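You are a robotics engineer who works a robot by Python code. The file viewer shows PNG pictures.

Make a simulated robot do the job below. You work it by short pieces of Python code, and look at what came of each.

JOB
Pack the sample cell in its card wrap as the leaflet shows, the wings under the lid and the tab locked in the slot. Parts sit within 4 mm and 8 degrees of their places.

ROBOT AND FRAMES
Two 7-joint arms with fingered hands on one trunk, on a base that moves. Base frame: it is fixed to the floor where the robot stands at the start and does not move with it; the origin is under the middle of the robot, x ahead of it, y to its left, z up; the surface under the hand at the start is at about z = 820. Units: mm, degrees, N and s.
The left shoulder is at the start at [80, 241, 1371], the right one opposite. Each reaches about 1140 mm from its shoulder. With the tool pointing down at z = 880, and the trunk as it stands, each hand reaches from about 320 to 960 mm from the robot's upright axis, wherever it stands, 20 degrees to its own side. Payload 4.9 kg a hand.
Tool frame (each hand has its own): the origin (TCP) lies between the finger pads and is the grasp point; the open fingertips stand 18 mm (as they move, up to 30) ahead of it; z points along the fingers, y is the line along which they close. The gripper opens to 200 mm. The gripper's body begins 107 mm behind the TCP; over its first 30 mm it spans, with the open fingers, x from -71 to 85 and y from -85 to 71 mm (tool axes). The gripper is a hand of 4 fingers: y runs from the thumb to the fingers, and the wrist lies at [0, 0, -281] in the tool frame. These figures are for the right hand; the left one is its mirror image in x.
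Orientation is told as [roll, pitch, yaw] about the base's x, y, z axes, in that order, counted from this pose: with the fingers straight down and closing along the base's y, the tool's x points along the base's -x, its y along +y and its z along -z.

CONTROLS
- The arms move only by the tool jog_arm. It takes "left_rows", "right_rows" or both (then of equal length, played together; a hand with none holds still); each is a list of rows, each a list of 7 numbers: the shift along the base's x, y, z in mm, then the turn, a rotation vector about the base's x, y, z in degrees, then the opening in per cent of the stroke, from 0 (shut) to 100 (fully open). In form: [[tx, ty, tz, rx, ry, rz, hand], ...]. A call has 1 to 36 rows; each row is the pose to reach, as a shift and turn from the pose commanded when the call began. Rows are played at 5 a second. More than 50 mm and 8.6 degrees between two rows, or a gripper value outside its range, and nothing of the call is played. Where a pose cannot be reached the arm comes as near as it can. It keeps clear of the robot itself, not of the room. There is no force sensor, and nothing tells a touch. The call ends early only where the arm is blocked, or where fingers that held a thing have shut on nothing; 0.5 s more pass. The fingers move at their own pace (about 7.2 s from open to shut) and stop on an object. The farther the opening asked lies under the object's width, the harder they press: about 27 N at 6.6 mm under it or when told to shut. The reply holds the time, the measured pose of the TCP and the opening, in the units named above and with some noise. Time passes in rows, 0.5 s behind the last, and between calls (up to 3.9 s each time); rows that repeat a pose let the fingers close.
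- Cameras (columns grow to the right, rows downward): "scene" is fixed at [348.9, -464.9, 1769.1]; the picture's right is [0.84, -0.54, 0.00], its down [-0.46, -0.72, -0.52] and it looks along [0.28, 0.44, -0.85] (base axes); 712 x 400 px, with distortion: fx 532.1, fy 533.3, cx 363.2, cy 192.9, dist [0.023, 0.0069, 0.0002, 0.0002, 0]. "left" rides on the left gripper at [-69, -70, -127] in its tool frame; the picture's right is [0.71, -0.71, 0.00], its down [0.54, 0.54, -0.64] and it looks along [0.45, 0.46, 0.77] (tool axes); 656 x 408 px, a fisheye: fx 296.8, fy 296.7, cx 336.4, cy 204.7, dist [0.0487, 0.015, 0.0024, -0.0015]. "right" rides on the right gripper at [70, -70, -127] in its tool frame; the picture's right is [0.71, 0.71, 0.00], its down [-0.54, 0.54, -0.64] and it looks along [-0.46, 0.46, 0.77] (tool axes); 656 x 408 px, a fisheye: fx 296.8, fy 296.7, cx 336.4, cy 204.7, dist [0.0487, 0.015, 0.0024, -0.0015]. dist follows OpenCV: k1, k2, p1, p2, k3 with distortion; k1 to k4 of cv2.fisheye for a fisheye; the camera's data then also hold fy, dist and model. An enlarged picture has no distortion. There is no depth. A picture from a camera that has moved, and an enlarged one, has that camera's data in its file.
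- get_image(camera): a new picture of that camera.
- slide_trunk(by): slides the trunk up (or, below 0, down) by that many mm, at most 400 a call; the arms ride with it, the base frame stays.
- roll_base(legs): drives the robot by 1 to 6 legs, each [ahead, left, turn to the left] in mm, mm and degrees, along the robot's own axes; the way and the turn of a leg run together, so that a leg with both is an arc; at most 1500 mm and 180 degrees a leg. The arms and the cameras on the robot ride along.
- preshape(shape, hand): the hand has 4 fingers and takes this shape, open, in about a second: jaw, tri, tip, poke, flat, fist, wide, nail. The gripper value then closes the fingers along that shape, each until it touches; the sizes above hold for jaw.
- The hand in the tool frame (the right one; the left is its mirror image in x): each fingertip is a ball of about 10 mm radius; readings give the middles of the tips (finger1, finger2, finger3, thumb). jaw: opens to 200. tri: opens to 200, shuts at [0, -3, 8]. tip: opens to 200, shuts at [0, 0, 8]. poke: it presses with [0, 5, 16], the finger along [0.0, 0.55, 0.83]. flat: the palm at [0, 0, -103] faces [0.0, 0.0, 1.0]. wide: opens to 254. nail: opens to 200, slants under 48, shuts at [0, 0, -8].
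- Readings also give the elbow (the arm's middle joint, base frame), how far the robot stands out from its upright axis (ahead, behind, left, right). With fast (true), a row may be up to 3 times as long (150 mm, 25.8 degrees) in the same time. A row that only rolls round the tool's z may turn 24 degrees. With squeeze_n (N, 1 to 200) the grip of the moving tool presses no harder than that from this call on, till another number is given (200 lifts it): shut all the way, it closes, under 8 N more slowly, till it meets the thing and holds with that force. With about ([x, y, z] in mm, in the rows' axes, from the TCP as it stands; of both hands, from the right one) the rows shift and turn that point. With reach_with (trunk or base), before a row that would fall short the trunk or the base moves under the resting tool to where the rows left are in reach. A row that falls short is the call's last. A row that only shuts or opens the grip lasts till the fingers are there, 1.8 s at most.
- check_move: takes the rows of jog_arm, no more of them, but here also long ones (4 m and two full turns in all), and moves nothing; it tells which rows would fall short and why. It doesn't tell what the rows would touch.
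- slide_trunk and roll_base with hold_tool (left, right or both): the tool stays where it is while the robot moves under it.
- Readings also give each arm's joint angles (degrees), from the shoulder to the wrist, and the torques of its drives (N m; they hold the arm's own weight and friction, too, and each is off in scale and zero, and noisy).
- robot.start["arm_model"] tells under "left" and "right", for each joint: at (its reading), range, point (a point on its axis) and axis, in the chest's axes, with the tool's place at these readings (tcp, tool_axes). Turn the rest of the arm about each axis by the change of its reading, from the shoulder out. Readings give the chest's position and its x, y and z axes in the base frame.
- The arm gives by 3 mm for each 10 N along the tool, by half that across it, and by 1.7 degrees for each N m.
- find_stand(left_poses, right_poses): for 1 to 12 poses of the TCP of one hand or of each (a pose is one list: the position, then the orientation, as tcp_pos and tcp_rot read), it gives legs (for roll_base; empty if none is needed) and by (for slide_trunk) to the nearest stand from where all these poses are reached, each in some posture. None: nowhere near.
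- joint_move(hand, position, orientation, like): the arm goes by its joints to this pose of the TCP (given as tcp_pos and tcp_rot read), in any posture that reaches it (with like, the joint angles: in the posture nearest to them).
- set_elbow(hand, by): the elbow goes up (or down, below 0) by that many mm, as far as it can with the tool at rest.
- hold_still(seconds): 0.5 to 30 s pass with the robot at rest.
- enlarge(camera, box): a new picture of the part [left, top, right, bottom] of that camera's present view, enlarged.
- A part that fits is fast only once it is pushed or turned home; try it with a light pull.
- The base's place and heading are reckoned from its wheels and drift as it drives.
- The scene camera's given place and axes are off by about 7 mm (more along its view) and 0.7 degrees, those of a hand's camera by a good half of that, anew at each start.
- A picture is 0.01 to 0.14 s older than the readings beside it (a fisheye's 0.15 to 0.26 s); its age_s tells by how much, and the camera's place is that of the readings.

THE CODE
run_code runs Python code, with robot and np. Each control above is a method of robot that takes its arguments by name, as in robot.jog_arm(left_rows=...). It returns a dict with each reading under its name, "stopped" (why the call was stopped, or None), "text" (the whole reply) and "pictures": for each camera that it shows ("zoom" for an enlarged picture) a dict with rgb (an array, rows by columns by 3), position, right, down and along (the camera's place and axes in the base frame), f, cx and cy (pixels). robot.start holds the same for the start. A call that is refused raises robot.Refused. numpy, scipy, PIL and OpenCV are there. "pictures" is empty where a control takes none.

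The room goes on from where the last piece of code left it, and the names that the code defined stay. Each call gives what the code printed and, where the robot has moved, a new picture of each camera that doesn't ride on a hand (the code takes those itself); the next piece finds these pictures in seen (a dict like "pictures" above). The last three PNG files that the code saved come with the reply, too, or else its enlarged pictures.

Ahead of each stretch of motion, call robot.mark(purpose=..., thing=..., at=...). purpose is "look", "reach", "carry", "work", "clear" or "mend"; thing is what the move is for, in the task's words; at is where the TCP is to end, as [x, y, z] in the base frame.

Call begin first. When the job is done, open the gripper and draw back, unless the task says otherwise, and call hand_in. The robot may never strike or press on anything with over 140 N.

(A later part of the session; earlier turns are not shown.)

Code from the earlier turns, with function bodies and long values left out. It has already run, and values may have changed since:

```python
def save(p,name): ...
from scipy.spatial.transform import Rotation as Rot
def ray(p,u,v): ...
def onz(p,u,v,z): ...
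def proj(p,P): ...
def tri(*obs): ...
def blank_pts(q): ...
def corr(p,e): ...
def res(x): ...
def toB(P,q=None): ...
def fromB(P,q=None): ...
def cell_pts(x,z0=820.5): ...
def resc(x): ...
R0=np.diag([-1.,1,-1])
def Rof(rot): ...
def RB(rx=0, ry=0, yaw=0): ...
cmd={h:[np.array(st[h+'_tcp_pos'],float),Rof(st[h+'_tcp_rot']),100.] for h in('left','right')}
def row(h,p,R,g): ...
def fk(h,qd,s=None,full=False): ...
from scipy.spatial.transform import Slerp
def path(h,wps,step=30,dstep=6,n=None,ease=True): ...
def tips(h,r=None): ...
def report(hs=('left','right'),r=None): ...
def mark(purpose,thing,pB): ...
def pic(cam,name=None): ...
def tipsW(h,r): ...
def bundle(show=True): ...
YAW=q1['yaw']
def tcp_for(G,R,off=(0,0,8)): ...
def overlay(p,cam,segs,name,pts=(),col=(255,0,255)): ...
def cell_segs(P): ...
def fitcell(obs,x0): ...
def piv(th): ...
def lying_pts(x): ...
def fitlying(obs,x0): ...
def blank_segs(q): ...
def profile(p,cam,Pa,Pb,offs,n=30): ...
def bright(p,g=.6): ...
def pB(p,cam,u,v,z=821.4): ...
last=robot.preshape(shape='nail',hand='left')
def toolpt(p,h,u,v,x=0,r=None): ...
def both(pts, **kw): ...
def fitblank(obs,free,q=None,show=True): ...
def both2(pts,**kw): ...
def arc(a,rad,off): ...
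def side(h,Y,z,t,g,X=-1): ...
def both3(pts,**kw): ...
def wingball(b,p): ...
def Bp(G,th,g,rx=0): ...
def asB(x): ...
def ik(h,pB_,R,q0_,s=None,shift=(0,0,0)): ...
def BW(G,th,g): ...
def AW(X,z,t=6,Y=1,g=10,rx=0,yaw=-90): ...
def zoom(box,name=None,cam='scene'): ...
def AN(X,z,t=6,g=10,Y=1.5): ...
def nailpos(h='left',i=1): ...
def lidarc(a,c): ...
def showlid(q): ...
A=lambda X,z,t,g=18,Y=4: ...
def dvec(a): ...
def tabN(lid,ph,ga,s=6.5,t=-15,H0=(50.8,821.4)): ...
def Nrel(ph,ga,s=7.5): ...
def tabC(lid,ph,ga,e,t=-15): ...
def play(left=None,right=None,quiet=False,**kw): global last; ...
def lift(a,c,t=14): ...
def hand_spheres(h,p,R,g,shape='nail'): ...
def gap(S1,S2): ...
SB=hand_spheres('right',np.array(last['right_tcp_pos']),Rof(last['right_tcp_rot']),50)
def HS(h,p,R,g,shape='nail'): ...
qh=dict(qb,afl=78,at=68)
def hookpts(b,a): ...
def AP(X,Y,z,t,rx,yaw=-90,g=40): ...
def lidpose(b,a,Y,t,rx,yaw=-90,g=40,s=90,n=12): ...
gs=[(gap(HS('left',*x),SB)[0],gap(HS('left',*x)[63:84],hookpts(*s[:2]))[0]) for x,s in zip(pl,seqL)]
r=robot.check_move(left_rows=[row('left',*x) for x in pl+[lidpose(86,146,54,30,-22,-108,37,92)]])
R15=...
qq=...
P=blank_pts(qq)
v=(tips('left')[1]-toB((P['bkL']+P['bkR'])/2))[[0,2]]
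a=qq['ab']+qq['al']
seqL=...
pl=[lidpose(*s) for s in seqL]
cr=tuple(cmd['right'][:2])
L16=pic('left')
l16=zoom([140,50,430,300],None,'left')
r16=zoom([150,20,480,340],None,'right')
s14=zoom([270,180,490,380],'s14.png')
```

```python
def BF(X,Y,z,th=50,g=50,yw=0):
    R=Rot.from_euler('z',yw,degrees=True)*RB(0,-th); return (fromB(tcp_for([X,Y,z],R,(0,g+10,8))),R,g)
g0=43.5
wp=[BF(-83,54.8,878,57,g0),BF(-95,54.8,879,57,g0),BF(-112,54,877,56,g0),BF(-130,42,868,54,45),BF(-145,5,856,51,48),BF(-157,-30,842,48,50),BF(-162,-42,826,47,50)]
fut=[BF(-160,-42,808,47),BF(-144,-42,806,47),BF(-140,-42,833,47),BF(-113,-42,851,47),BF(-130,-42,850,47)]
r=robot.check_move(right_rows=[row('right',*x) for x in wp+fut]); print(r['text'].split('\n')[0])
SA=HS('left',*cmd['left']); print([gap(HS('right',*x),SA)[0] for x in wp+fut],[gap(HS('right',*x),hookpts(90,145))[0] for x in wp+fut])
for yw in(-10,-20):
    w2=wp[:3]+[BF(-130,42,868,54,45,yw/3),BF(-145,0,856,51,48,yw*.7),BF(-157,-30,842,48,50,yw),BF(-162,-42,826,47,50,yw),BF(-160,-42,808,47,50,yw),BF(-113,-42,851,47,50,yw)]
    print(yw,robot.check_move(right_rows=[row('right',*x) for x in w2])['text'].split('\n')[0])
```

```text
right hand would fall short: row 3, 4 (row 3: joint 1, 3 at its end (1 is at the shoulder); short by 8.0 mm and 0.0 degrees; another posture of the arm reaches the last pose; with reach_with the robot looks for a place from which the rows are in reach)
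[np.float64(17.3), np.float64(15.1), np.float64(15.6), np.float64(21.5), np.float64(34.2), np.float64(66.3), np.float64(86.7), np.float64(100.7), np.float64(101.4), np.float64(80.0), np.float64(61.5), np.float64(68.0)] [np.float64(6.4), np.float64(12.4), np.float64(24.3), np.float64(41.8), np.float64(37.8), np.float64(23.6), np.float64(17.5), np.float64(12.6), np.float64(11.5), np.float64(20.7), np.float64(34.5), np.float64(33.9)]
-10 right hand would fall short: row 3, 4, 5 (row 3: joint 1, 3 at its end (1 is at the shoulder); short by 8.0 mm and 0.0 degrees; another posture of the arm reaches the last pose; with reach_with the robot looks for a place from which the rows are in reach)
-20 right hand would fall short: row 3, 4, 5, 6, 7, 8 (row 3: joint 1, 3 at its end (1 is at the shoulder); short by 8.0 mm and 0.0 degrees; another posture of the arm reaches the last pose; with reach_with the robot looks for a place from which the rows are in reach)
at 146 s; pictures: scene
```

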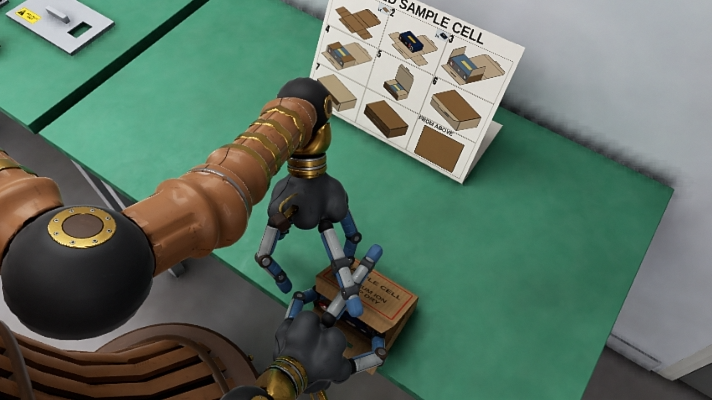

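```python
wp=[BF(-83,54.8,878,56.5,g0),BF(-95,54.8,879,54,g0),BF(-112,53,876,51,g0,1),BF(-132,38,868,48,45,5),BF(-146,3,856,47,48,8),BF(-157,-30,842,47,50,8),BF(-162,-42,826,47,50,8)]
fut=[BF(*p,47,50,8) for p in((-160,-42,808),(-144,-42,806),(-140,-42,833),(-113,-42,851),(-130,-42,850))]
pl=path('right',[asB(x) for x in wp],n=15,ease=False)
r=robot.check_move(right_rows=[row('right',*x) for x in pl+fut]); print(r['text'].split('\n')[0])
g1=np.array([gap(HS('right',*x),SA)[0] for x in pl+fut]); g2=np.array([gap(HS('right',*x),hookpts(90,145))[0] for x in pl+fut]); print(g1,g2)
if r['text'].startswith('every') and g1.min()>8 and g2.min()>3:
    mark('reach','front wall',toB(fut[1][0]))
    play(right=pl); print(tips('right'))
    l16=zoom([140,50,430,300],None,'left'); save(bright(l16),'l16.png'); R16=pic('right'); save(bright(R16),'R16.png'); s14=zoom([270,200,490,400],'s14.png')
```

```text
every row is in reach
[ 16.6  15.7  16.7  18.7  20.3  21.2  23.   26.8  32.2  38.7  46.2  54.5
  63.3  73.6  84.   98.5 100.3  79.   63.5  67.9] [ 8.3 13.9 21.5 27.4 34.  40.6 40.6 37.3 34.  30.5 26.7 23.1 20.  13.7
  9.5  2.4  3.8 15.7 32.5 31.1]
at 146 s; pictures: scene
```

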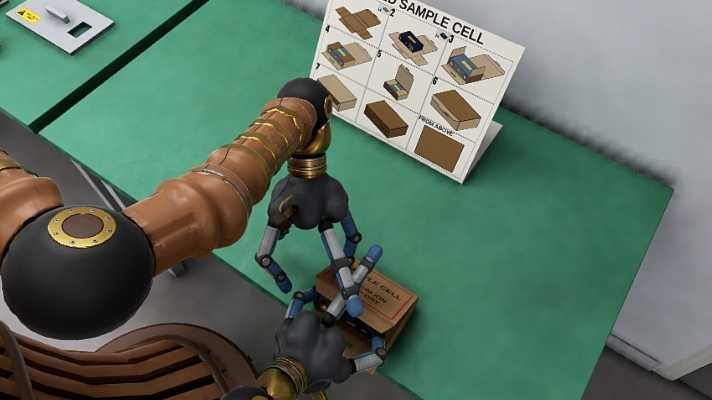

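```python
wp=[BF(-83,54.8,878,56.5,g0),BF(-95,54.8,879,54,g0),BF(-112,53,876,51,g0,1),BF(-132,38,868,48,45,4),BF(-146,0,856,47,48,4),BF(-157,-36,842,47,50,1),BF(-162,-50,826,47,50,-1)]
fut=[BF(*p,47,50,-1) for p in((-160,-50,808),(-144,-50,806),(-140,-50,833),(-113,-50,851),(-130,-50,850))]
pl=path('right',[asB(x) for x in wp],n=15,ease=False)
pa=[tuple(cmd['left'])]*9+[lidpose(90,a,54,t,rx,yw,37,s) for a,t,rx,yw,s in((146.5,30,-20,-115,85.8),(149,30,-19,-113,85.4),(152,29,-18,-111,85),(155,28,-17,-109,84.6),(157.5,27,-16,-107,84.3),(159,27,-15,-105,84))]
r=robot.check_move(right_rows=[row('right',*x) for x in pl+fut]); print(r['text'].split('\n')[0])
aa=[145]*9+[146.5,149,152,155,157.5]+[159]*6
g1=np.array([gap(HS('right',*x),HS('left',*y))[0] for x,y in zip(pl+fut,pa+[pa[-1]]*5)]); g2=np.array([gap(HS('right',*x),hookpts(90,a))[0] for x,a in zip(pl+fut,aa)]); print(g1,g2); S_=HS('left',*pa[-1]); print((S_[:,2]-S_[:,3]).min())
if r['text'].startswith('every') and g1.min()>8 and g2.min()>3:
    mark('reach','front wall',toB(fut[1][0]))
    play(right=pl,left=pa); print(tips('right'),tips('left'))
    l16=zoom([140,50,430,300],None,'left'); save(bright(l16),'l16.png'); R16=pic('right'); save(bright(R16),'R16.png'); s14=zoom([270,200,490,400],'s14.png')
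```

```text
every row is in reach
[16.5 15.8 16.9 19.2 20.7 21.3 23.8 28.6 34.4 37.2 38.4 38.6 39.6 42.2
 46.7 60.1 59.9 40.  30.1 30.7] [ 8.5 14.7 22.7 29.4 37.3 43.1 39.8 36.7 33.5 32.3 32.8 34.7 38.9 39.2
 39.7 27.4 25.7 44.2 15.  28.6]
881.3525249756243
left B [-105.7   69.6  933.8] err [ 1.  -0.9  1. ] rot [-23.2, -21.0, -76.7] w 72.6 
  tips [[-145.8, 0.3, -13.0], [-0.2, 45.6, 6.9], [144.2, -0.1, -12.1], [0.2, -46.6, 7.3]] 
  q [-74.8, 95.2, 121.0, 110.4, -74.7, -88.9, -29.6] tq [-1.81, 26.61, -12.19, -1.95, -0.1, -1.08, 0.56] elbow [-336.4  112.3 1392.2]
right B [-170.3 -108.8  833.3] err [-1.4  1.1  1.8] rot [0.2, -47.4, 22.3] w 100.5 
  tips [[145.7, 0.0, -12.4], [-0.5, 58.5, 8.0], [-146.7, -0.7, -13.5], [0.2, -60.8, 8.1]] 
  q [97.9, 76.6, -145.1, 132.1, -10.7, -30.6, -23.0] tq [-0.02, 18.11, 8.33, 9.11, -0.88, 0.03, -0.16] elbow [-700.8 -260.4 1237.9]
[[-278.  -106.7  734.4]
 [-163.   -50.4  828.4]
 [ -81.  -111.4  950.4]
 [-165.6 -169.7  827.5]] [[-123.7  -61.1  997.1]
 [ -68.7   54.   911.2]
 [ -76.6  205.2  892.5]
 [-149.9   82.   944.6]]
at 150 s; pictures: scene, l16.png, R16.png, s14.png
```

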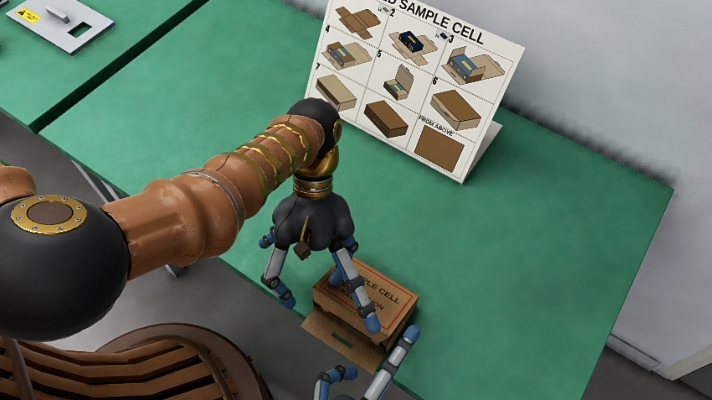

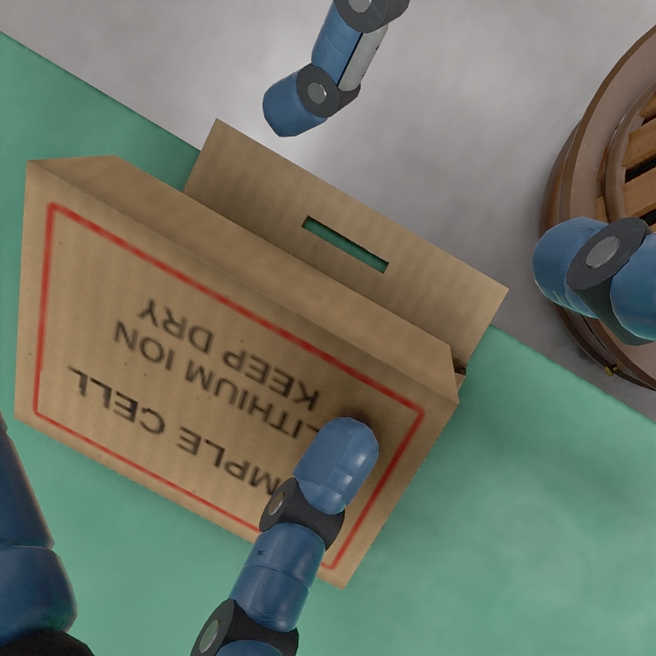

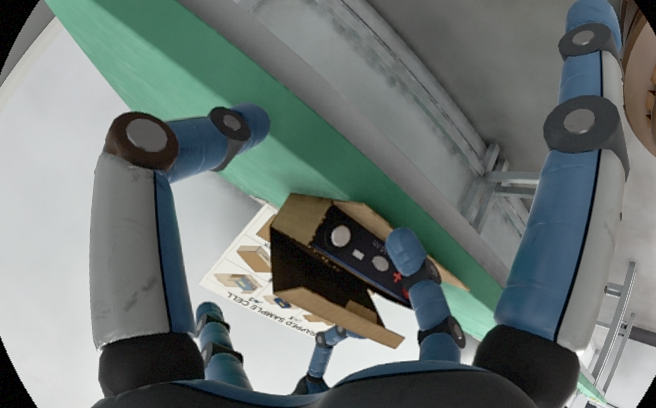

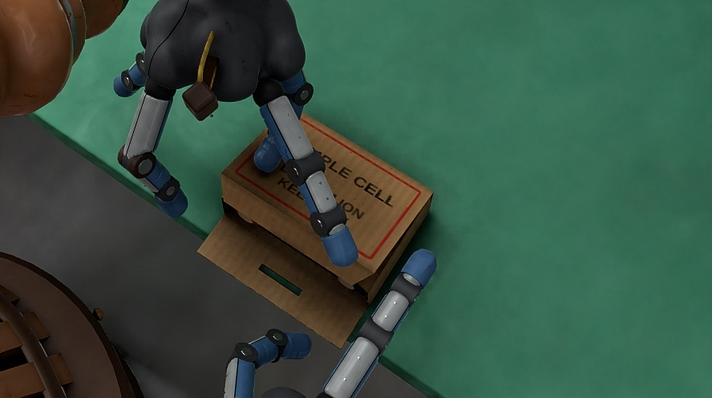

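```python
r16=zoom([255,170,480,365],None,'right')
qq=fitblank([('left',l16,dict(FR=(217,119),FL=(507,290),soR=(309,215),soL=(390,262),siL=(384,274),siR=(302,226),lidR=(27,161),lidL=(459,404),flapR=(115,156),flapL=(448,344),bkR=(15,418),bkL=(341,586)),1.5),('scene',s14,dict(FL=(197,251),FR=(341,349),lidL=(221,174),lidR=(373,273),bkR=(433,194)),1.5)],['cx','cy','yaw','ab','al','afl'],dict(qh,ab=90,al=69,asL=90,asR=90,awL=80,awR=80)); showlid(qq)
P=blank_pts(qq); print(toB(P['FR']),toB(P['bFR']),[pB(l16,'left',u,v,819.4) for u,v in((0,30),(199,147),(656,422))])
overlay(bright(r16,.5),'right',blank_segs(qq),'o1.png'); save(bright(r16,.5),'r16.png')
```

```text
{'ab': 89.8, 'al': 68.4, 'afl': 76.9} centre [-49.4   3.3] yaw 1.4 res [-2.2 -2.   2.3 -0.2 -1.9 -0.6 -0.1  0.3 -0.1 -0.1 -1.2 -0.1 -0.9 -2.9
  3.  -0.9  0.5 -0.4  2.4  1.9 -6.  -0.7  2.1  4.6 -0.5 -0.9  0.1 -2.1
 -1.5 -0.9  0.4 -1.4 -0.5 -3.4]
{'bk': array([  4. ,   4.6, 867.3]), 'lid': array([-98.6,   2.1, 908.4]), 'flap': array([-111.5,    1.8,  889.8]), 'tt': array([-106.6,    1.9,  882.4])}
[-142.8  -76.6  821.4] [-100.8  -75.6  821.4] [array([-126. , -175.1,  819.4]), array([-127.7,  -77.4,  819.4]), array([-129.3,  174.3,  819.4])]
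at 150 s; pictures: o1.png, r16.png
```

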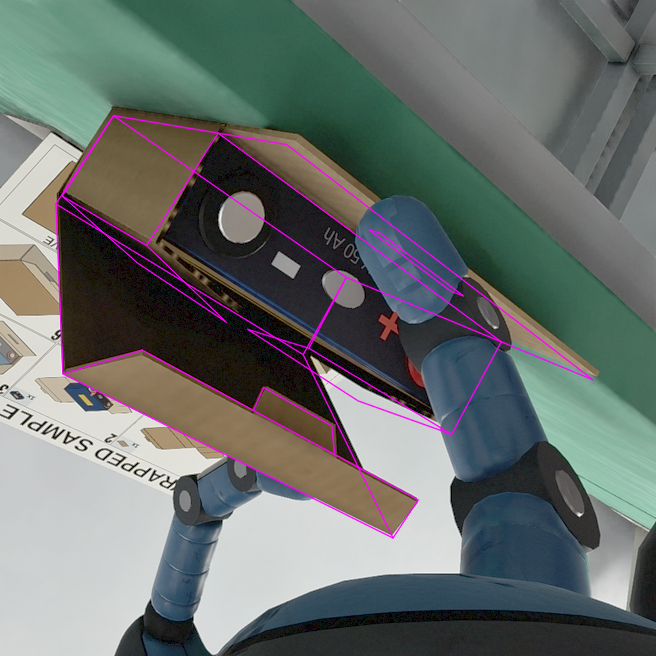

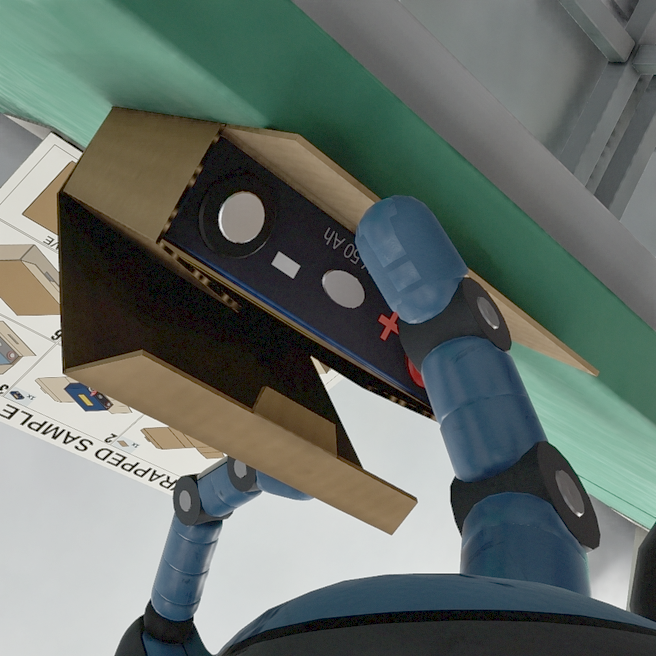

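```python
eB=np.array([-1.2,0,1.8])
def BG(X,z,Y=-37,g=57,th=47): return BF(X-eB[0],Y,z-eB[2],th,g,-1)
def fw(f,s,push=0): 
    d=np.array([-np.cos(np.radians(f)),np.sin(np.radians(f))]); n=np.array([-d[1],d[0]]); return np.array([-101.7,821.4])+s*d+(12-push)*n
pl=[BG(-162,818,-46,53),BG(-160,808,-42,56),BG(-153,801,-38),BG(-146,800),BG(-143,803)]
p2=[BG(-142.5,811),BG(-142.5,820),BG(-141.5,829)]+[BG(*fw(*s)) for s in((40,37,.5),(52,36,1),(63,34,1.3),(72,32,1.5))]
SA=HS('left',*cmd['left']); print([gap(HS('right',*x),SA)[0] for x in pl+p2],[gap(HS('right',*x),hookpts(90,158))[0] for x in pl+p2])
r=robot.check_move(right_rows=[row('right',*x) for x in pl+p2]); print(r['text'].split('\n')[0])
if r['text'].startswith('every'):
    play(right=pl,quiet=True); print(tips('right')[[1,3]])
    mark('work','front wall',toB(BG(*fw(92,25))[0]))
    play(right=p2); print(tips('right')[[1,3]])
    l16=zoom([140,50,430,300],None,'left'); save(bright(l16),'l16.png'); r16=zoom([235,110,480,350],None,'right'); save(bright(r16,.5),'r16.png'); s14=zoom([270,220,470,400],'s14.png')
```

```text
[np.float64(53.1), np.float64(60.3), np.float64(63.6), np.float64(63.2), np.float64(60.5), np.float64(53.7), np.float64(46.5), np.float64(39.6), np.float64(34.5), np.float64(30.1), np.float64(27.9), np.float64(26.8)] [np.float64(30.7), np.float64(23.8), np.float64(17.5), np.float64(15.9), np.float64(17.1), np.float64(21.4), np.float64(27.6), np.float64(34.6), np.float64(40.9), np.float64(36.7), np.float64(29.8), np.float64(24.8)]
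every row is in reach
[[-144.5  -36.   804.3]
 [-146.6 -168.9  803.7]]
right B [-129.3 -101.5  854.9] err [-1.9  2.4  2.7] rot [-0.2, -47.1, 23.2] w 113.5 
  tips [[145.7, 0.0, -12.4], [-0.4, 66.5, 7.8], [-146.7, -0.7, -13.5], [-0.1, -66.5, 7.9]] 
  q [91.2, 76.8, -140.7, 133.0, -5.9, -35.5, -22.2] tq [0.19, 16.62, 10.72, 9.59, -1.41, 0.44, 0.07] elbow [-651.7 -282.9 1239.3]
[[-122.8  -35.1  849.7]
 [-123.9 -168.1  849.8]]
at 153 s; pictures: scene, l16.png, r16.png, s14.png
```

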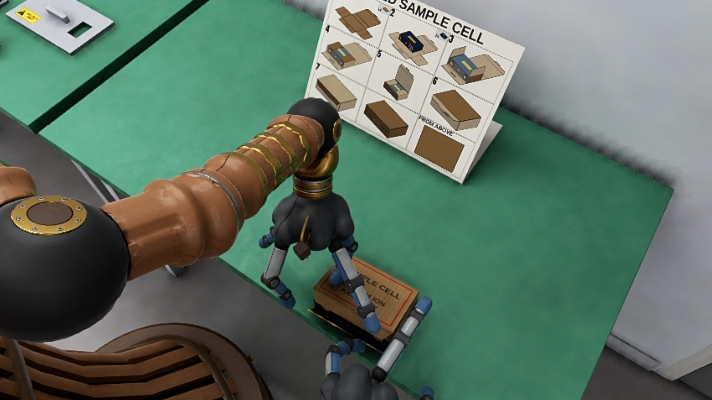

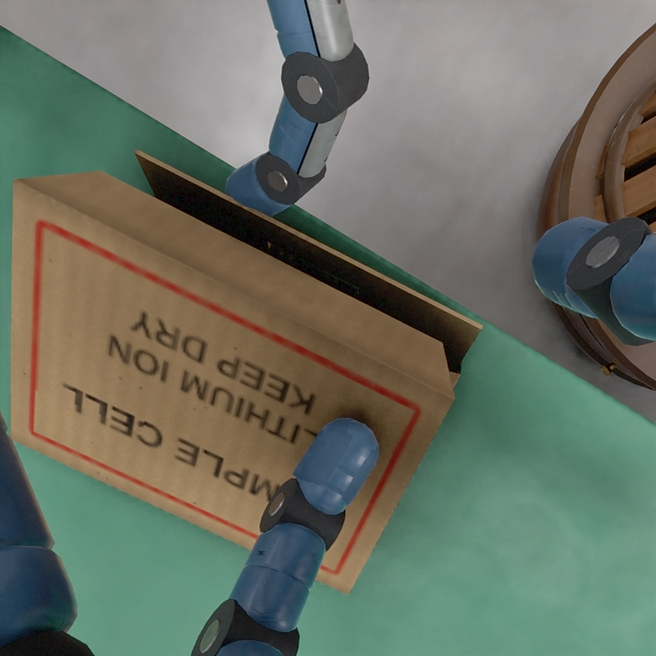

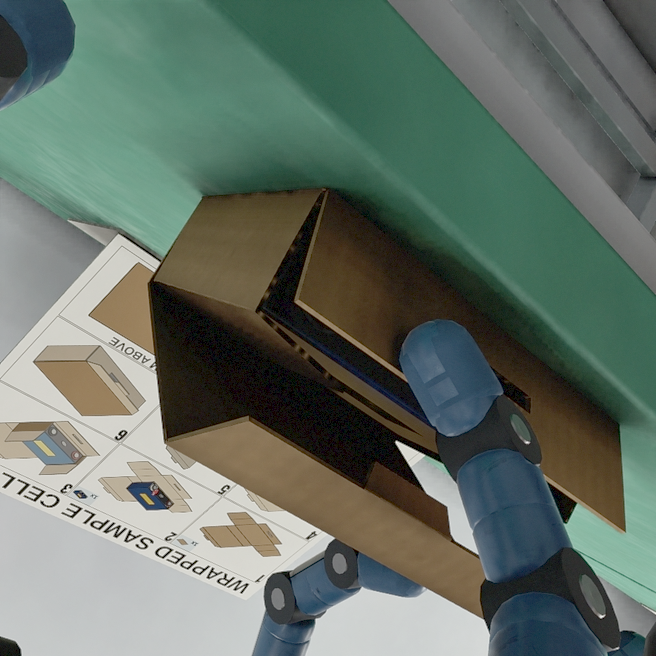

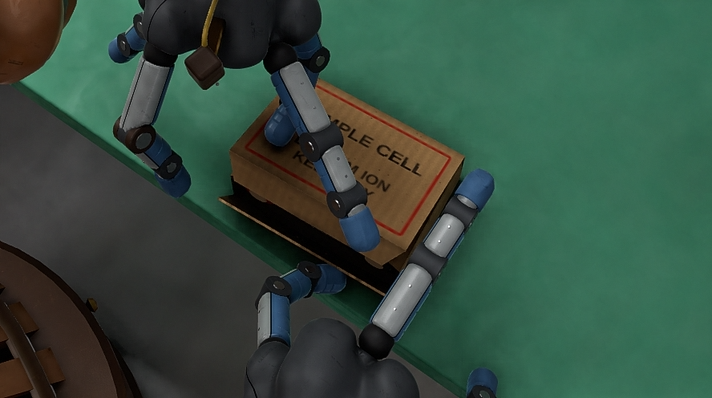

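```python
qh.update(asL=94,asR=94,awL=82,awR=82,afl=77)
def showbox(q):
    P=blank_pts(q); print({k:toB((P[k+'L']+P[k+'R'])/2) for k in('bF','F','so','si','bk','lid','flap','tt')})
qq=fitblank([('left',l16,dict(FR=(135,153),FL=(481,329),lidR=(14,181),lidL=(454,399),flapR=(103,172),flapL=(442,342),bkR=(13,441),bkL=(347,592)),1.5),('scene',s14,dict(FL=(220,196),lidL=(230,149),lidR=(406,252),bkR=(465,157),flapR=(381,269)),1.5),('right',r16,dict(FR=(295,302),FL=(623,532),bFR=(325,191),lidR=(165,440),flapR=(247,416),ttR=(376,460),ttL=(446,506)),2)],['cx','cy','yaw','ab','al','afl','af','at'],dict(qh,ab=90,al=69,af=66)); showbox(qq)
```

```text
{'ab': 91.5, 'al': 67.2, 'afl': 75.0, 'af': 60.2, 'at': 77.3} centre [-43.4   4. ] yaw 4.4 res [-2.8 -0.   0.9  1.1 -2.  -1.6  1.7 -0.2 -1.9 -0.6  0.9  0.7 -4.7 -1.6
  2.1  2.8 -2.   0.6 -1.3  0.2 -0.  -2.  -0.4 -1.4  0.6 -3.4  0.5 -2.2
  0.5  0.2  0.4 -1.5  2.  -0.9  3.6 -1.3  0.2  1.1  0.5  0.5]
{'bF': array([-96.6,  -0.1, 821.4]), 'F': array([-117.4,   -1.8,  857.9]), 'so': array([-108.9,   -1.1,  843. ]), 'si': array([-105.9,   -0.9,  837.8]), 'bk': array([  8.5,   8. , 867.3]), 'lid': array([-94.2,   0. , 907.5]), 'flap': array([-107.6,   -1. ,  889.3]), 'tt': array([-101.8,   -0.5,  882.6])}
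at 153 s; pictures: none, as the robot has not moved
```

```python
def boxpts(q,step=8):
    P={k:toB(v) for k,v in blank_pts(q).items()}; out=[]
    for a_,b_,c_,d_ in(('bkL','bkR','lidL','lidR'),('bBL','bBR','bkL','bkR'),('lidL','lidR','flapL','flapR'),('bFR','bBR','sRF','sRB'),('bFL','bBL','sLF','sLB'),('bFL','bFR','FL','FR')):
        for u in np.linspace(0,1,int(np.linalg.norm(P[a_]-P[b_])/step)+2):
            for v in np.linspace(0,1,int(np.linalg.norm(P[a_]-P[c_])/step)+2): out.append([*((P[a_]*(1-u)+P[b_]*u)*(1-v)+(P[c_]*(1-u)+P[d_]*u)*v),2])
    return np.array(out)
qbx=dict(qq); BP=boxpts(qbx)
ball=toB(cmd['left'][0]+cmd['left'][1].as_matrix()@R0@[0,47,8]); print(ball)
def poseA(R,b=ball,g=37): return (fromB(tcp_for(b,R,(0,g+10,8))),R,g)
vt=R0@np.array([-146,-47,-21.])
Rz_=Rot.from_euler('z',YAW,degrees=True)
def Rspare(X,z,roll,b=ball):
    dX,dz=X-b[0],z-b[2]; w=np.array([dX,-np.sqrt(vt@vt-dX**2-dz**2),dz])
    R=Rot.align_vectors([w,[0,0,1]],[vt,[0,0,1]],weights=[1e3,1])[0]
    return Rz_*Rot.from_rotvec(np.radians(roll)*w/np.linalg.norm(w))*R
SBf=HS('right',*BG(-108,850))
for roll in(-30,-20,-10,0,10,20,30):
    R=Rspare(29,857,roll); x=poseA(R); S_=HS('left',*x); not_tip=np.r_[0:39,42:len(S_)]
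    r=robot.check_move(left_rows=[row('left',*poseA(Rspare(-20,990,roll))),row('left',*x)])
    print(roll,'wrist',toB(x[0]+R.apply([0,0,281])),'thumb',S_[83,:3],'B',gap(S_,SBf),'box',gap(S_[not_tip],BP),r['text'].split('\n')[0][:110])
```

```text
[-69.1  54.  908.6]
-30 wrist [ 101.6   19.9 1144.1] thumb [-100.6  -29.5  938.1] B (np.float64(26.2), array([-71.9, -59.6, 997.4])) box (np.float64(3.2), array([ 29.1, -52.6, 861.2])) every row is in reach
-20 wrist [  69.   -15.9 1157.1] thumb [-108.2  -30.   924.5] B (np.float64(10.7), array([-88.7, -68. , 983. ])) box (np.float64(2.4), array([ 27.9, -51.1, 870.1])) left hand would fall short: row 1, 2 (row 1: the arm would meet the robot's body; short by 4.0 mm and 6.0 degr
-10 wrist [  33.2  -50.8 1162.1] thumb [-114.2  -28.5  910.1] B (np.float64(2.0), array([ -12.1, -108.8,  997.3])) box (np.float64(0.8), array([ 26.4, -52.4, 870.1])) left hand would fall short: row 1, 2 (row 1: the arm would meet the robot's body; short by 18.0 mm and 24.0 de
0 wrist [  -4.6  -83.6 1158.9] thumb [-118.1  -25.1  895.4] B (np.float64(-7.3), array([ -31.9, -120.7,  984.3])) box (np.float64(-0.8), array([ 24.9, -53.7, 869.8])) left hand would fall short: row 1, 2 (row 1: the arm would meet the robot's body; short by 27.0 mm and 36.0 de
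10 wrist [ -43.4 -113.3 1147.5] thumb [-120.1  -19.9  880.8] B (np.float64(-5.9), array([-120.1,  -19.9,  880.8])) box (np.float64(-2.6), array([ 21.5, -55. , 873.3])) left hand would fall short: row 1, 2 (row 1: the arm would meet the robot's body; short by 35.0 mm and 48.0 de
20 wrist [ -81.9 -139.1 1128.3] thumb [-120.   -13.1  866.8] B (np.float64(-22.6), array([-90.9, -90.5, 973.7])) box (np.float64(-4.7), array([ 19.5, -56.2, 872.1])) left hand would fall short: row 1, 2 (row 1: the arm would meet the robot's body; short by 42.0 mm and 57.0 de
30 wrist [-119.  -160.2 1101.9] thumb [-117.7   -4.8  853.7] B (np.float64(-31.8), array([-130.2, -101.4,  971.7])) box (np.float64(-9.6), array([-118.7,   -8.1,  856.1])) left hand would fall short: row 1, 2 (row 1: the arm would meet the robot's body; short by 49.0 mm and 66.0 de
at 153 s; pictures: scene
```

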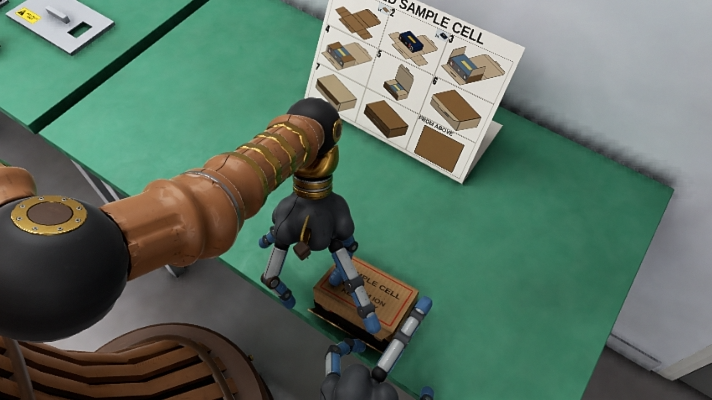

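```python
def swing(Rs,n,b=ball):
    d=np.r_[0,np.cumsum([(Rs[i+1]*Rs[i].inv()).magnitude() for i in range(len(Rs)-1)])]; sl=Slerp(d,Rot.concatenate(Rs)); s=np.arange(1,n+1)/n; s=.5*s+.5*(3*s**2-2*s**3); print('deg',np.degrees(d[-1]))
    return [poseA(sl(min(t*d[-1],d[-1])),b) for t in s]
pl=swing([cmd['left'][1],Rspare(38,885,-33),Rspare(33,856,-32)],18)
SB=HS('right',*cmd['right'])
g1=np.array([gap(HS('left',*x),SB)[0] for x in pl]); g2=np.array([gap(HS('left',*x)[not_tip],BP)[0] for x in pl]); g3=np.array([gap(HS('left',*x)[:21],BP)[0] for x in pl]); print(g1,g2,g3,sep='\n'); print(np.array([HS('left',*x)[20,:3] for x in pl]).T)
r=robot.check_move(left_rows=[row('left',*x) for x in pl]); print(r['text'].split('\n')[0])
for alt in(BG(-135,848,-37,57,47),BG(-135,848,-37,80,47),BG(-135,848,-37,100,47),BG(-135,848,-37,80,52)):
    print(min(gap(HS('left',*x),HS('right',*alt))[0] for x in pl))
```

```text
deg 90.81711768401581
[21.9 16.1  9.3  3.5 -2.6 -6.5 -4.7  1.4 11.6 25.5 39.  52.7 59.4 54.5
 48.9 42.3 35.8 30.4]
[10.4 10.3 10.2 10.2 10.1 10.   9.9  9.8  9.7  9.7  9.6  9.6  9.6  9.6
  9.6  9.6  9.1  7.6]
[ 98.   98.   97.7  97.   96.2  95.6  95.4  95.5  95.9  96.9  98.2  99.9
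 101.8 103.9 106.  108.7 111.  112.4]
[[ -82.2  -90.2  -99.4 -109.6 -120.2 -130.9 -141.3 -151.1 -159.8 -167.2
  -173.2 -177.7 -180.7 -182.4 -182.7 -177.7 -173.3 -169.6]
 [ 207.8  207.2  205.8  203.2  199.3  193.7  186.4  177.5  167.1  155.4
   142.8  129.7  116.5  103.7   91.9   86.1   80.8   76.4]
 [ 896.2  901.7  908.4  916.1  924.6  933.8  943.5  953.3  963.   972.3
   981.   988.9  995.8 1001.7 1006.8 1014.2 1020.  1024.2]]
every row is in reach
-5.3
16.9
36.5
18.4
at 153 s; pictures: scene
```

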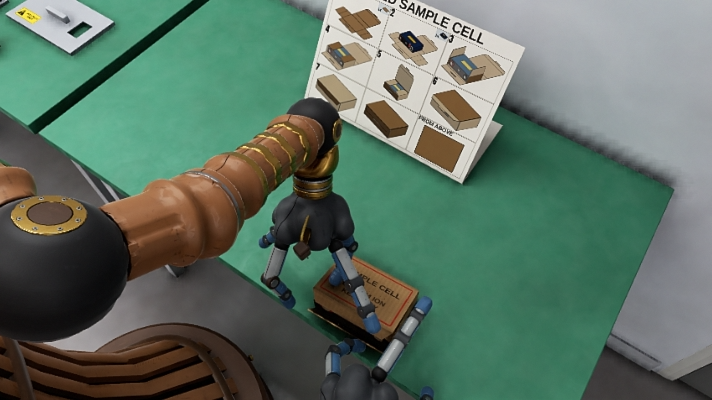

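```python
import inspect
print(tips('left')); print(tips('right'))
print(qq)
```

```text
[[-123.8  -60.8  997.3]
 [ -67.9   54.7  910.5]
 [ -76.3  205.5  892.7]
 [-149.8   82.3  944.8]]
[[-237.6 -101.   756.6]
 [-122.8  -35.1  849.7]
 [ -39.3 -102.6  971.6]
 [-123.9 -168.1  849.8]]
{'cx': np.float64(541.5572524117218), 'cy': np.float64(-163.02042075339492), 'yaw': np.float64(27.901006943082475), 'z': np.float64(821.4179555142894), 'W': np.float64(155.18005837439634), 'D': np.float64(106.54980788178298), 'Ds': 103.8, 'o0': np.float64(-40.64169380116026), 'o1': np.float64(48.96577942290513), 'oW': np.float64(141.24235261173612), 'Hf': np.float64(42.082453693997415), 'sl0': np.float64(18.873032255674246), 'sl1': np.float64(24.881752114269236), 'slW': np.float64(44.087731435386296), 'Hs': np.float64(41.64975724001428), 'Lw': np.float64(44.21290504476184), 'tp': 7.6, 'Hb': np.float64(45.907136231581454), 'Ll': np.float64(110.55777248284231), 'Lf': np.float64(22.63151030655104), 'Lt': 8.9, 'ch': np.float64(12.126203390587616), 'tW0': 39, 'tW1': 33.5, 'af': np.float64(60.20571218851615), 'asL': 94, 'asR': 94, 'awL': 82, 'awR': 82, 'ab': np.float64(91.50609851668347), 'al': np.float64(67.17123466633856), 'afl': np.float64(75.00345783737392), 'at': np.float64(77.28781563633304)}
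at 153 s; pictures: none, as the robot has not moved
```

```python
a=zoom([270,220,470,400],'s.png','scene'); b=zoom([140,50,430,300],'l.png','left'); c=zoom([235,110,480,350],'r.png','right')
```

```text
at 153 s; pictures: s.png, l.png, r.png
```

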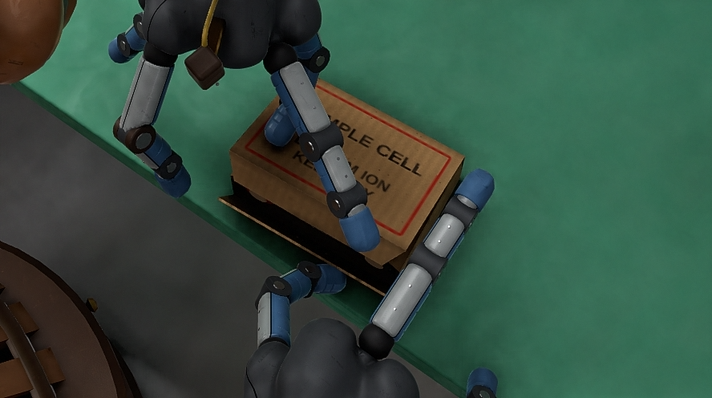

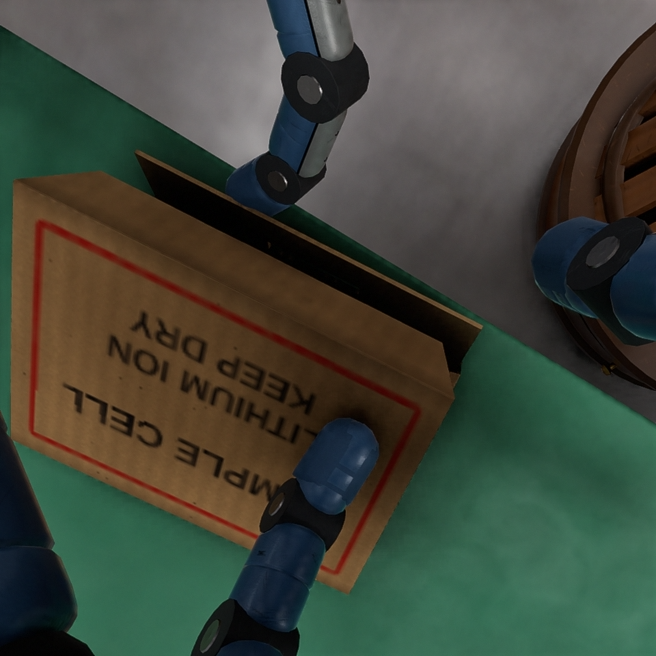

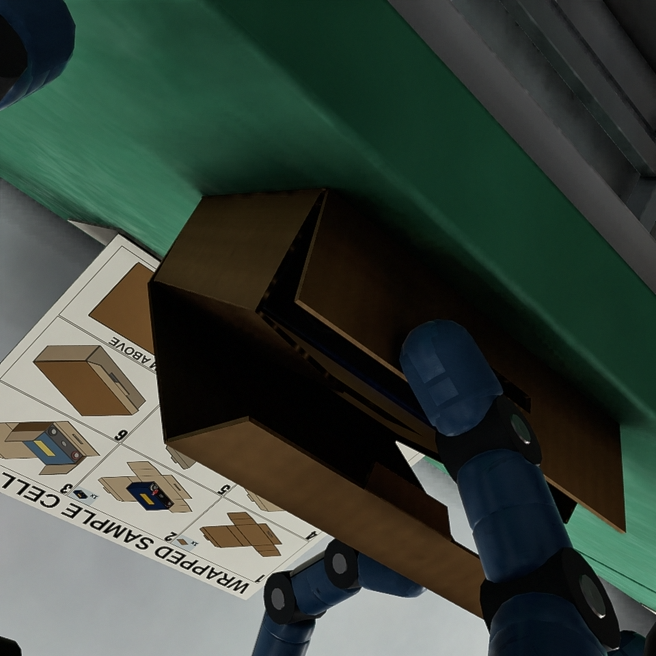

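```python
print('eB',eB,'vt',vt,'ball',ball)
def ballB(c): 
    return toB(c[0]+c[1].as_matrix()@R0@np.array([0,c[2]+10,8]))
b0=ballB(cmd['right'])+np.array([eB[0],0,eB[2]]); print('B ball cmd',b0)
nB=17
prB=[BG(b0[0]+(-135-b0[0])*min(1,(i+1)/6),b0[2]+(851-b0[2])*min(1,(i+1)/6),b0[1]+(-42-b0[1])*(i+1)/nB,57+43*(i+1)/nB) for i in range(nB)]
pl=swing([cmd['left'][1],Rspare(38,885,-33),Rspare(33,856,-32)],18)
for off in (4,6,8,10,12):
    L_=[tuple(cmd['left'])]*off+pl; R_=prB+[prB[-1]]*(len(L_)-nB)
    print(off,[gap(HS('left',*l),HS('right',*r))[0] for l,r in zip(L_,R_)])
p,R,g=pl[-1]
for t in last['left_fingertips']: print(toB(p+R.as_matrix()@R0@np.array(t)))
print('palm',toB(p+R.as_matrix()@R0@np.array([0,0,-107])),'wrist',toB(p+R.as_matrix()@R0@np.array([0,0,-281])),'cam',toB(p+R.as_matrix()@R0@np.array([-69,-70,-127])))
```

```text
eB [-1.2  0.   1.8] vt [146. -47.  21.] ball [-69.1  54.  908.6]
B ball cmd [-121.6  -37.   848.6]
deg 90.81711768401581
4 [np.float64(29.1), np.float64(31.5), np.float64(33.8), np.float64(36.1), np.float64(33.7), np.float64(30.8), np.float64(28.0), np.float64(24.7), np.float64(22.5), np.float64(23.0), np.float64(25.4), np.float64(31.9), np.float64(43.9), np.float64(59.1), np.float64(71.9), np.float64(72.5), np.float64(74.0), np.float64(75.1), np.float64(76.1), np.float64(74.4), np.float64(72.8), np.float64(71.5)]
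6 [np.float64(29.1), np.float64(31.5), np.float64(33.8), np.float64(36.1), np.float64(38.6), np.float64(41.2), np.float64(38.8), np.float64(36.1), np.float64(33.4), np.float64(30.2), np.float64(28.1), np.float64(28.6), np.float64(30.9), np.float64(37.0), np.float64(48.5), np.float64(63.2), np.float64(74.0), np.float64(73.4), np.float64(74.0), np.float64(75.1), np.float64(76.1), np.float64(74.4), np.float64(72.8), np.float64(71.5)]
8 [np.float64(29.1), np.float64(31.5), np.float64(33.8), np.float64(36.1), np.float64(38.6), np.float64(41.2), np.float64(43.8), np.float64(46.5), np.float64(44.1), np.float64(41.4), np.float64(38.8), np.float64(35.8), np.float64(33.8), np.float64(34.1), np.float64(36.4), np.float64(42.2), np.float64(53.2), np.float64(65.4), np.float64(74.0), np.float64(73.4), np.float64(74.0), np.float64(75.1), np.float64(76.1), np.float64(74.4), np.float64(72.8), np.float64(71.5)]
10 [np.float64(29.1), np.float64(31.5), np.float64(33.8), np.float64(36.1), np.float64(38.6), np.float64(41.2), np.float64(43.8), np.float64(46.5), np.float64(49.1), np.float64(51.8), np.float64(49.4), np.float64(46.8), np.float64(44.3), np.float64(41.4), np.float64(39.4), np.float64(39.7), np.float64(41.9), np.float64(44.8), np.float64(53.2), np.float64(65.4), np.float64(74.0), np.float64(73.4), np.float64(74.0), np.float64(75.1), np.float64(76.1), np.float64(74.4), np.float64(72.8), np.float64(71.5)]
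12 [np.float64(29.1), np.float64(31.5), np.float64(33.8), np.float64(36.1), np.float64(38.6), np.float64(41.2), np.float64(43.8), np.float64(46.5), np.float64(49.1), np.float64(51.8), np.float64(54.5), np.float64(57.1), np.float64(54.8), np.float64(52.2), np.float64(49.8), np.float64(46.9), np.float64(45.0), np.float64(42.4), np.float64(41.9), np.float64(44.8), np.float64(53.2), np.float64(65.4), np.float64(74.0), np.float64(73.4), np.float64(74.0), np.float64(75.1), np.float64(76.1), np.float64(74.4), np.float64(72.8), np.float64(71.5)]
[ 32.9 -49.4 856. ]
[-69.2  53.8 909.8]
[-169.    75.5 1022.6]
[-94.9 -30.  940.9]
palm [  -5.9   20.2 1010.1] wrist [ 109.7   33.1 1139.5] cam [  35.7  -71.  1008.9]
at 153 s; pictures: none, as the robot has not moved
```

```python
pl=swing([cmd['left'][1],Rspare(38,885,-33),Rspare(31,856,-31)],18)
L_=[tuple(cmd['left'])]*5+pl; R_=prB+[prB[-1]]*(len(L_)-nB)
ck=robot.check_move(left_rows=[row('left',*x) for x in L_],right_rows=[row('right',*x) for x in R_]); print(ck['text'][:600])
```

```text
deg 91.03929622923067
every row is in reach
left fingertips at the last pose, as now bent (base frame): [[632.0, -184.0, 857.0], [498.0, -128.0, 911.0], [397.0, -148.0, 1022.0], [506.0, -217.0, 940.0]]
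right fingertips at the last pose, as now bent (base frame): [[411.0, -386.0, 759.0], [492.0, -281.0, 852.0], [594.0, -310.0, 973.0], [542.0, -404.0, 852.0]]
at 153 s; pictures: scene
```

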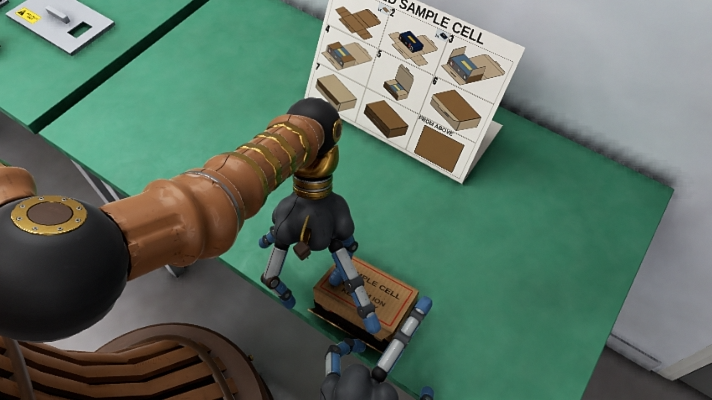

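```python
mark('reach','back wall of the card wrap',toB(L_[-1][0]))
r=play(left=L_,right=R_)
print(tips('left'));print(tips('right'))
a=zoom([270,220,470,400],'s.png','scene'); b=pic('left','l.png'); c=pic('right','r.png')
```

```text
left B [-78.7  11.5 930.5] err [-0.5 -0.8  0.6] rot [-22.6, 34.9, -9.0] w 74.7 
  tips [[-145.8, 0.3, -13.0], [-0.4, 46.7, 7.3], [144.2, -0.1, -12.1], [0.2, -46.6, 7.3]] 
  q [-61.9, 92.6, 124.5, 81.3, -91.6, -96.5, 70.3] tq [-1.65, 31.3, -12.02, -3.56, 0.06, -1.32, 0.39] elbow [-234.   114.5 1366.9]
right B [-143.9 -150.6  856.3] err [-2.3  1.3  1.6] rot [0.4, -47.3, 22.7] w 199.6 
  tips [[145.7, 0.0, -12.4], [-0.4, 110.1, 7.8], [-146.7, -0.7, -13.5], [-0.4, -109.5, 7.6]] 
  q [93.5, 81.1, -139.7, 129.9, -4.8, -27.3, -21.2] tq [0.37, 18.66, 10.2, 6.97, -1.02, -0.2, -0.11] elbow [-675.6 -285.2 1271.8]
[[  30.7  -51.9  856.8]
 [ -68.7   52.9  910. ]
 [-170.7   75.4 1022.2]
 [ -98.1  -30.5  939.8]]
[[-251.8 -149.2  757.6]
 [-136.9  -40.5  851.8]
 [ -54.3 -152.6  973.3]
 [-138.9 -260.1  850.9]]
at 158 s; pictures: scene, s.png, l.png, r.png
```

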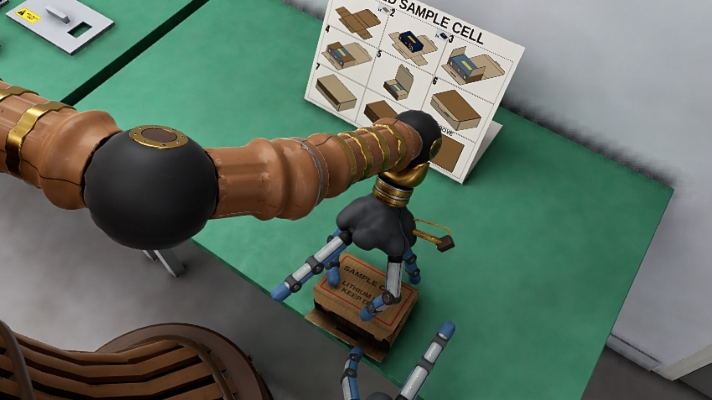

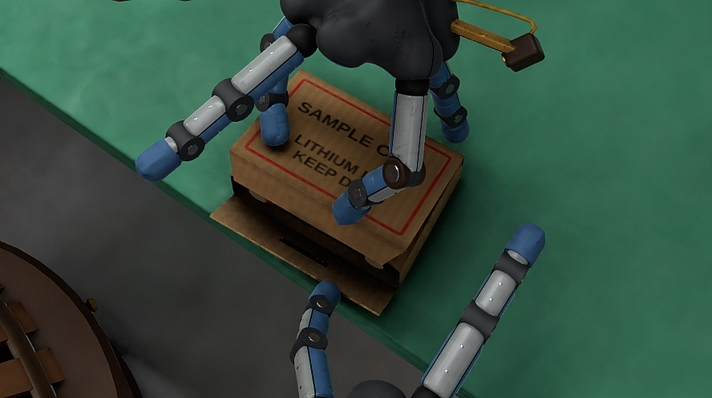

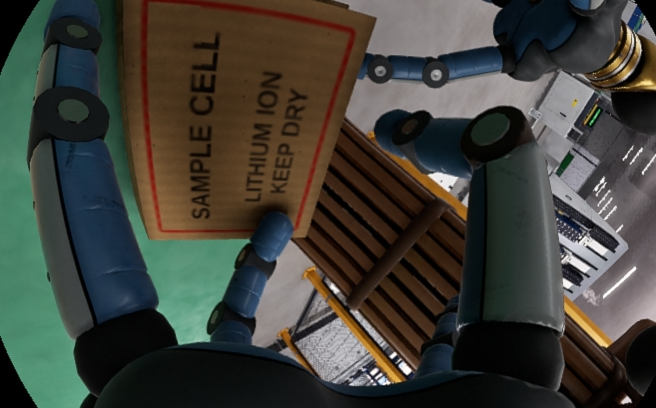

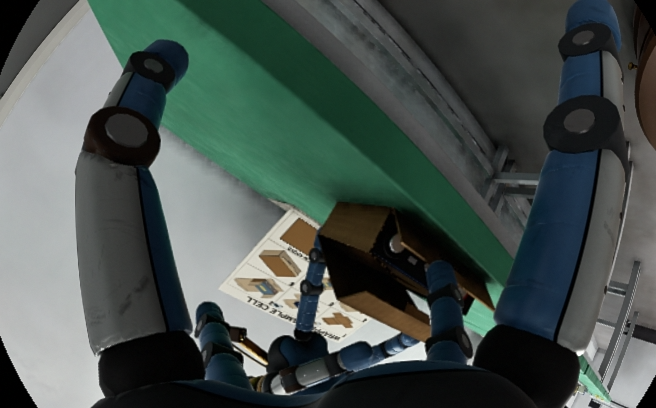

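```python
zs=zoom([295,240,445,375],'s.png','scene'); zl=zoom([0,0,200,160],'l.png','left'); zr=zoom([300,180,510,360],None,'right'); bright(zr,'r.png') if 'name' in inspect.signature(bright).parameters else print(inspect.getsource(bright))
```

```text
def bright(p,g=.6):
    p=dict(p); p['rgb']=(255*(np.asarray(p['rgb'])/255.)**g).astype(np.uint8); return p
at 158 s; pictures: s.png, l.png
```

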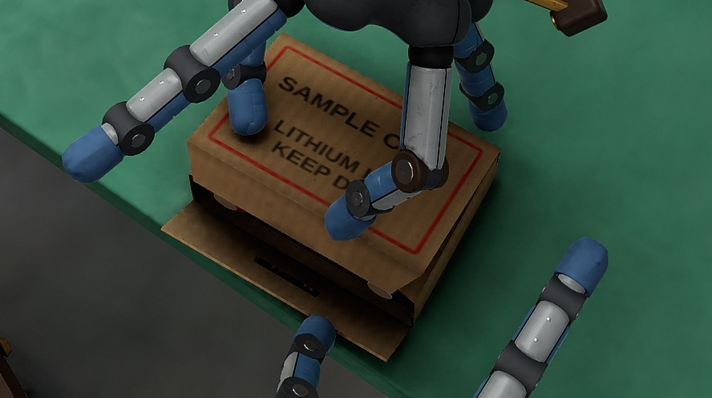

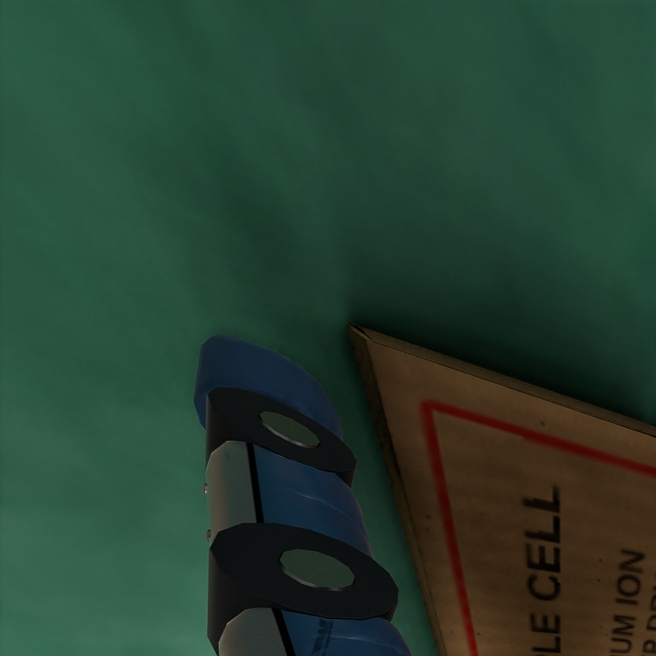

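```python
def lin(a,b,n): return [np.array(a,float)+(np.array(b,float)-np.array(a,float))*(i+1)/n for i in range(n)]
wp=lin([-135,851,-42],[-120,846,-45],4)+lin([-120,846,-45],[-103.5,845,-45],5)
R_=[BG(x,z,y,100) for x,z,y in wp]
L_=[poseA(Rspare(x,856,-31)) for x in (28.5,26,24.5,24,23.5,23,23,23,23)]
ck=robot.check_move(left_rows=[row('left',*x) for x in L_],right_rows=[row('right',*x) for x in R_]); print(ck['text'][:100])
if 'every row is in reach' in ck['text']:
    mark('work','front wall of the card wrap',toB(R_[-1][0]))
    r=play(left=L_,right=R_)
    print(tips('left'));print(tips('right'))
    zs=zoom([295,240,445,375],'s.png','scene'); pl_=pic('left','l.png'); zr=zoom([300,180,510,360],None,'right'); save(bright(zr),'r.png')
```

```text
every row is in reach
left fingertips at the last pose, as now bent (base frame): [[628.0, -194.0, 8
left B [-79.2  13.3 930.1] err [2.  0.2 0.2] rot [-22.5, 34.6, -12.4] w 73.9 
  tips [[-147.8, -0.7, -13.9], [1.4, 47.2, 8.6], [144.2, -0.1, -12.1], [0.2, -46.6, 7.3]] 
  q [-62.2, 92.0, 123.9, 79.9, -92.7, -97.1, 68.8] tq [-4.23, 32.23, -9.75, -4.55, 0.03, -2.75, 0.21] elbow [-239.4  114.3 1364.9]
right B [-112.  -153.8  851.7] err [-1.9  1.1  3. ] rot [2.2, -47.4, 22.1] w 198.5 
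  tips [[145.7, 0.0, -12.4], [1.4, 104.8, 10.5], [-146.7, -0.7, -13.5], [-0.4, -109.5, 7.6]] 
  q [89.1, 80.7, -137.6, 126.6, -2.0, -25.9, -20.1] tq [-0.11, 20.78, 11.1, 7.1, -0.75, 0.4, 0.2] elbow [-637.9 -297.6 1270. ]
[[  28.1  -58.5  857. ]
 [ -68.5   55.3  909.5]
 [-167.6   82.8 1021.2]
 [-101.1  -27.4  939.3]]
[[-219.7 -151.7  752.8]
 [-105.7  -48.7  846.3]
 [ -22.6 -157.1  968.8]
 [-105.6 -263.1  844. ]]
at 160 s; pictures: scene, s.png, l.png, r.png
```

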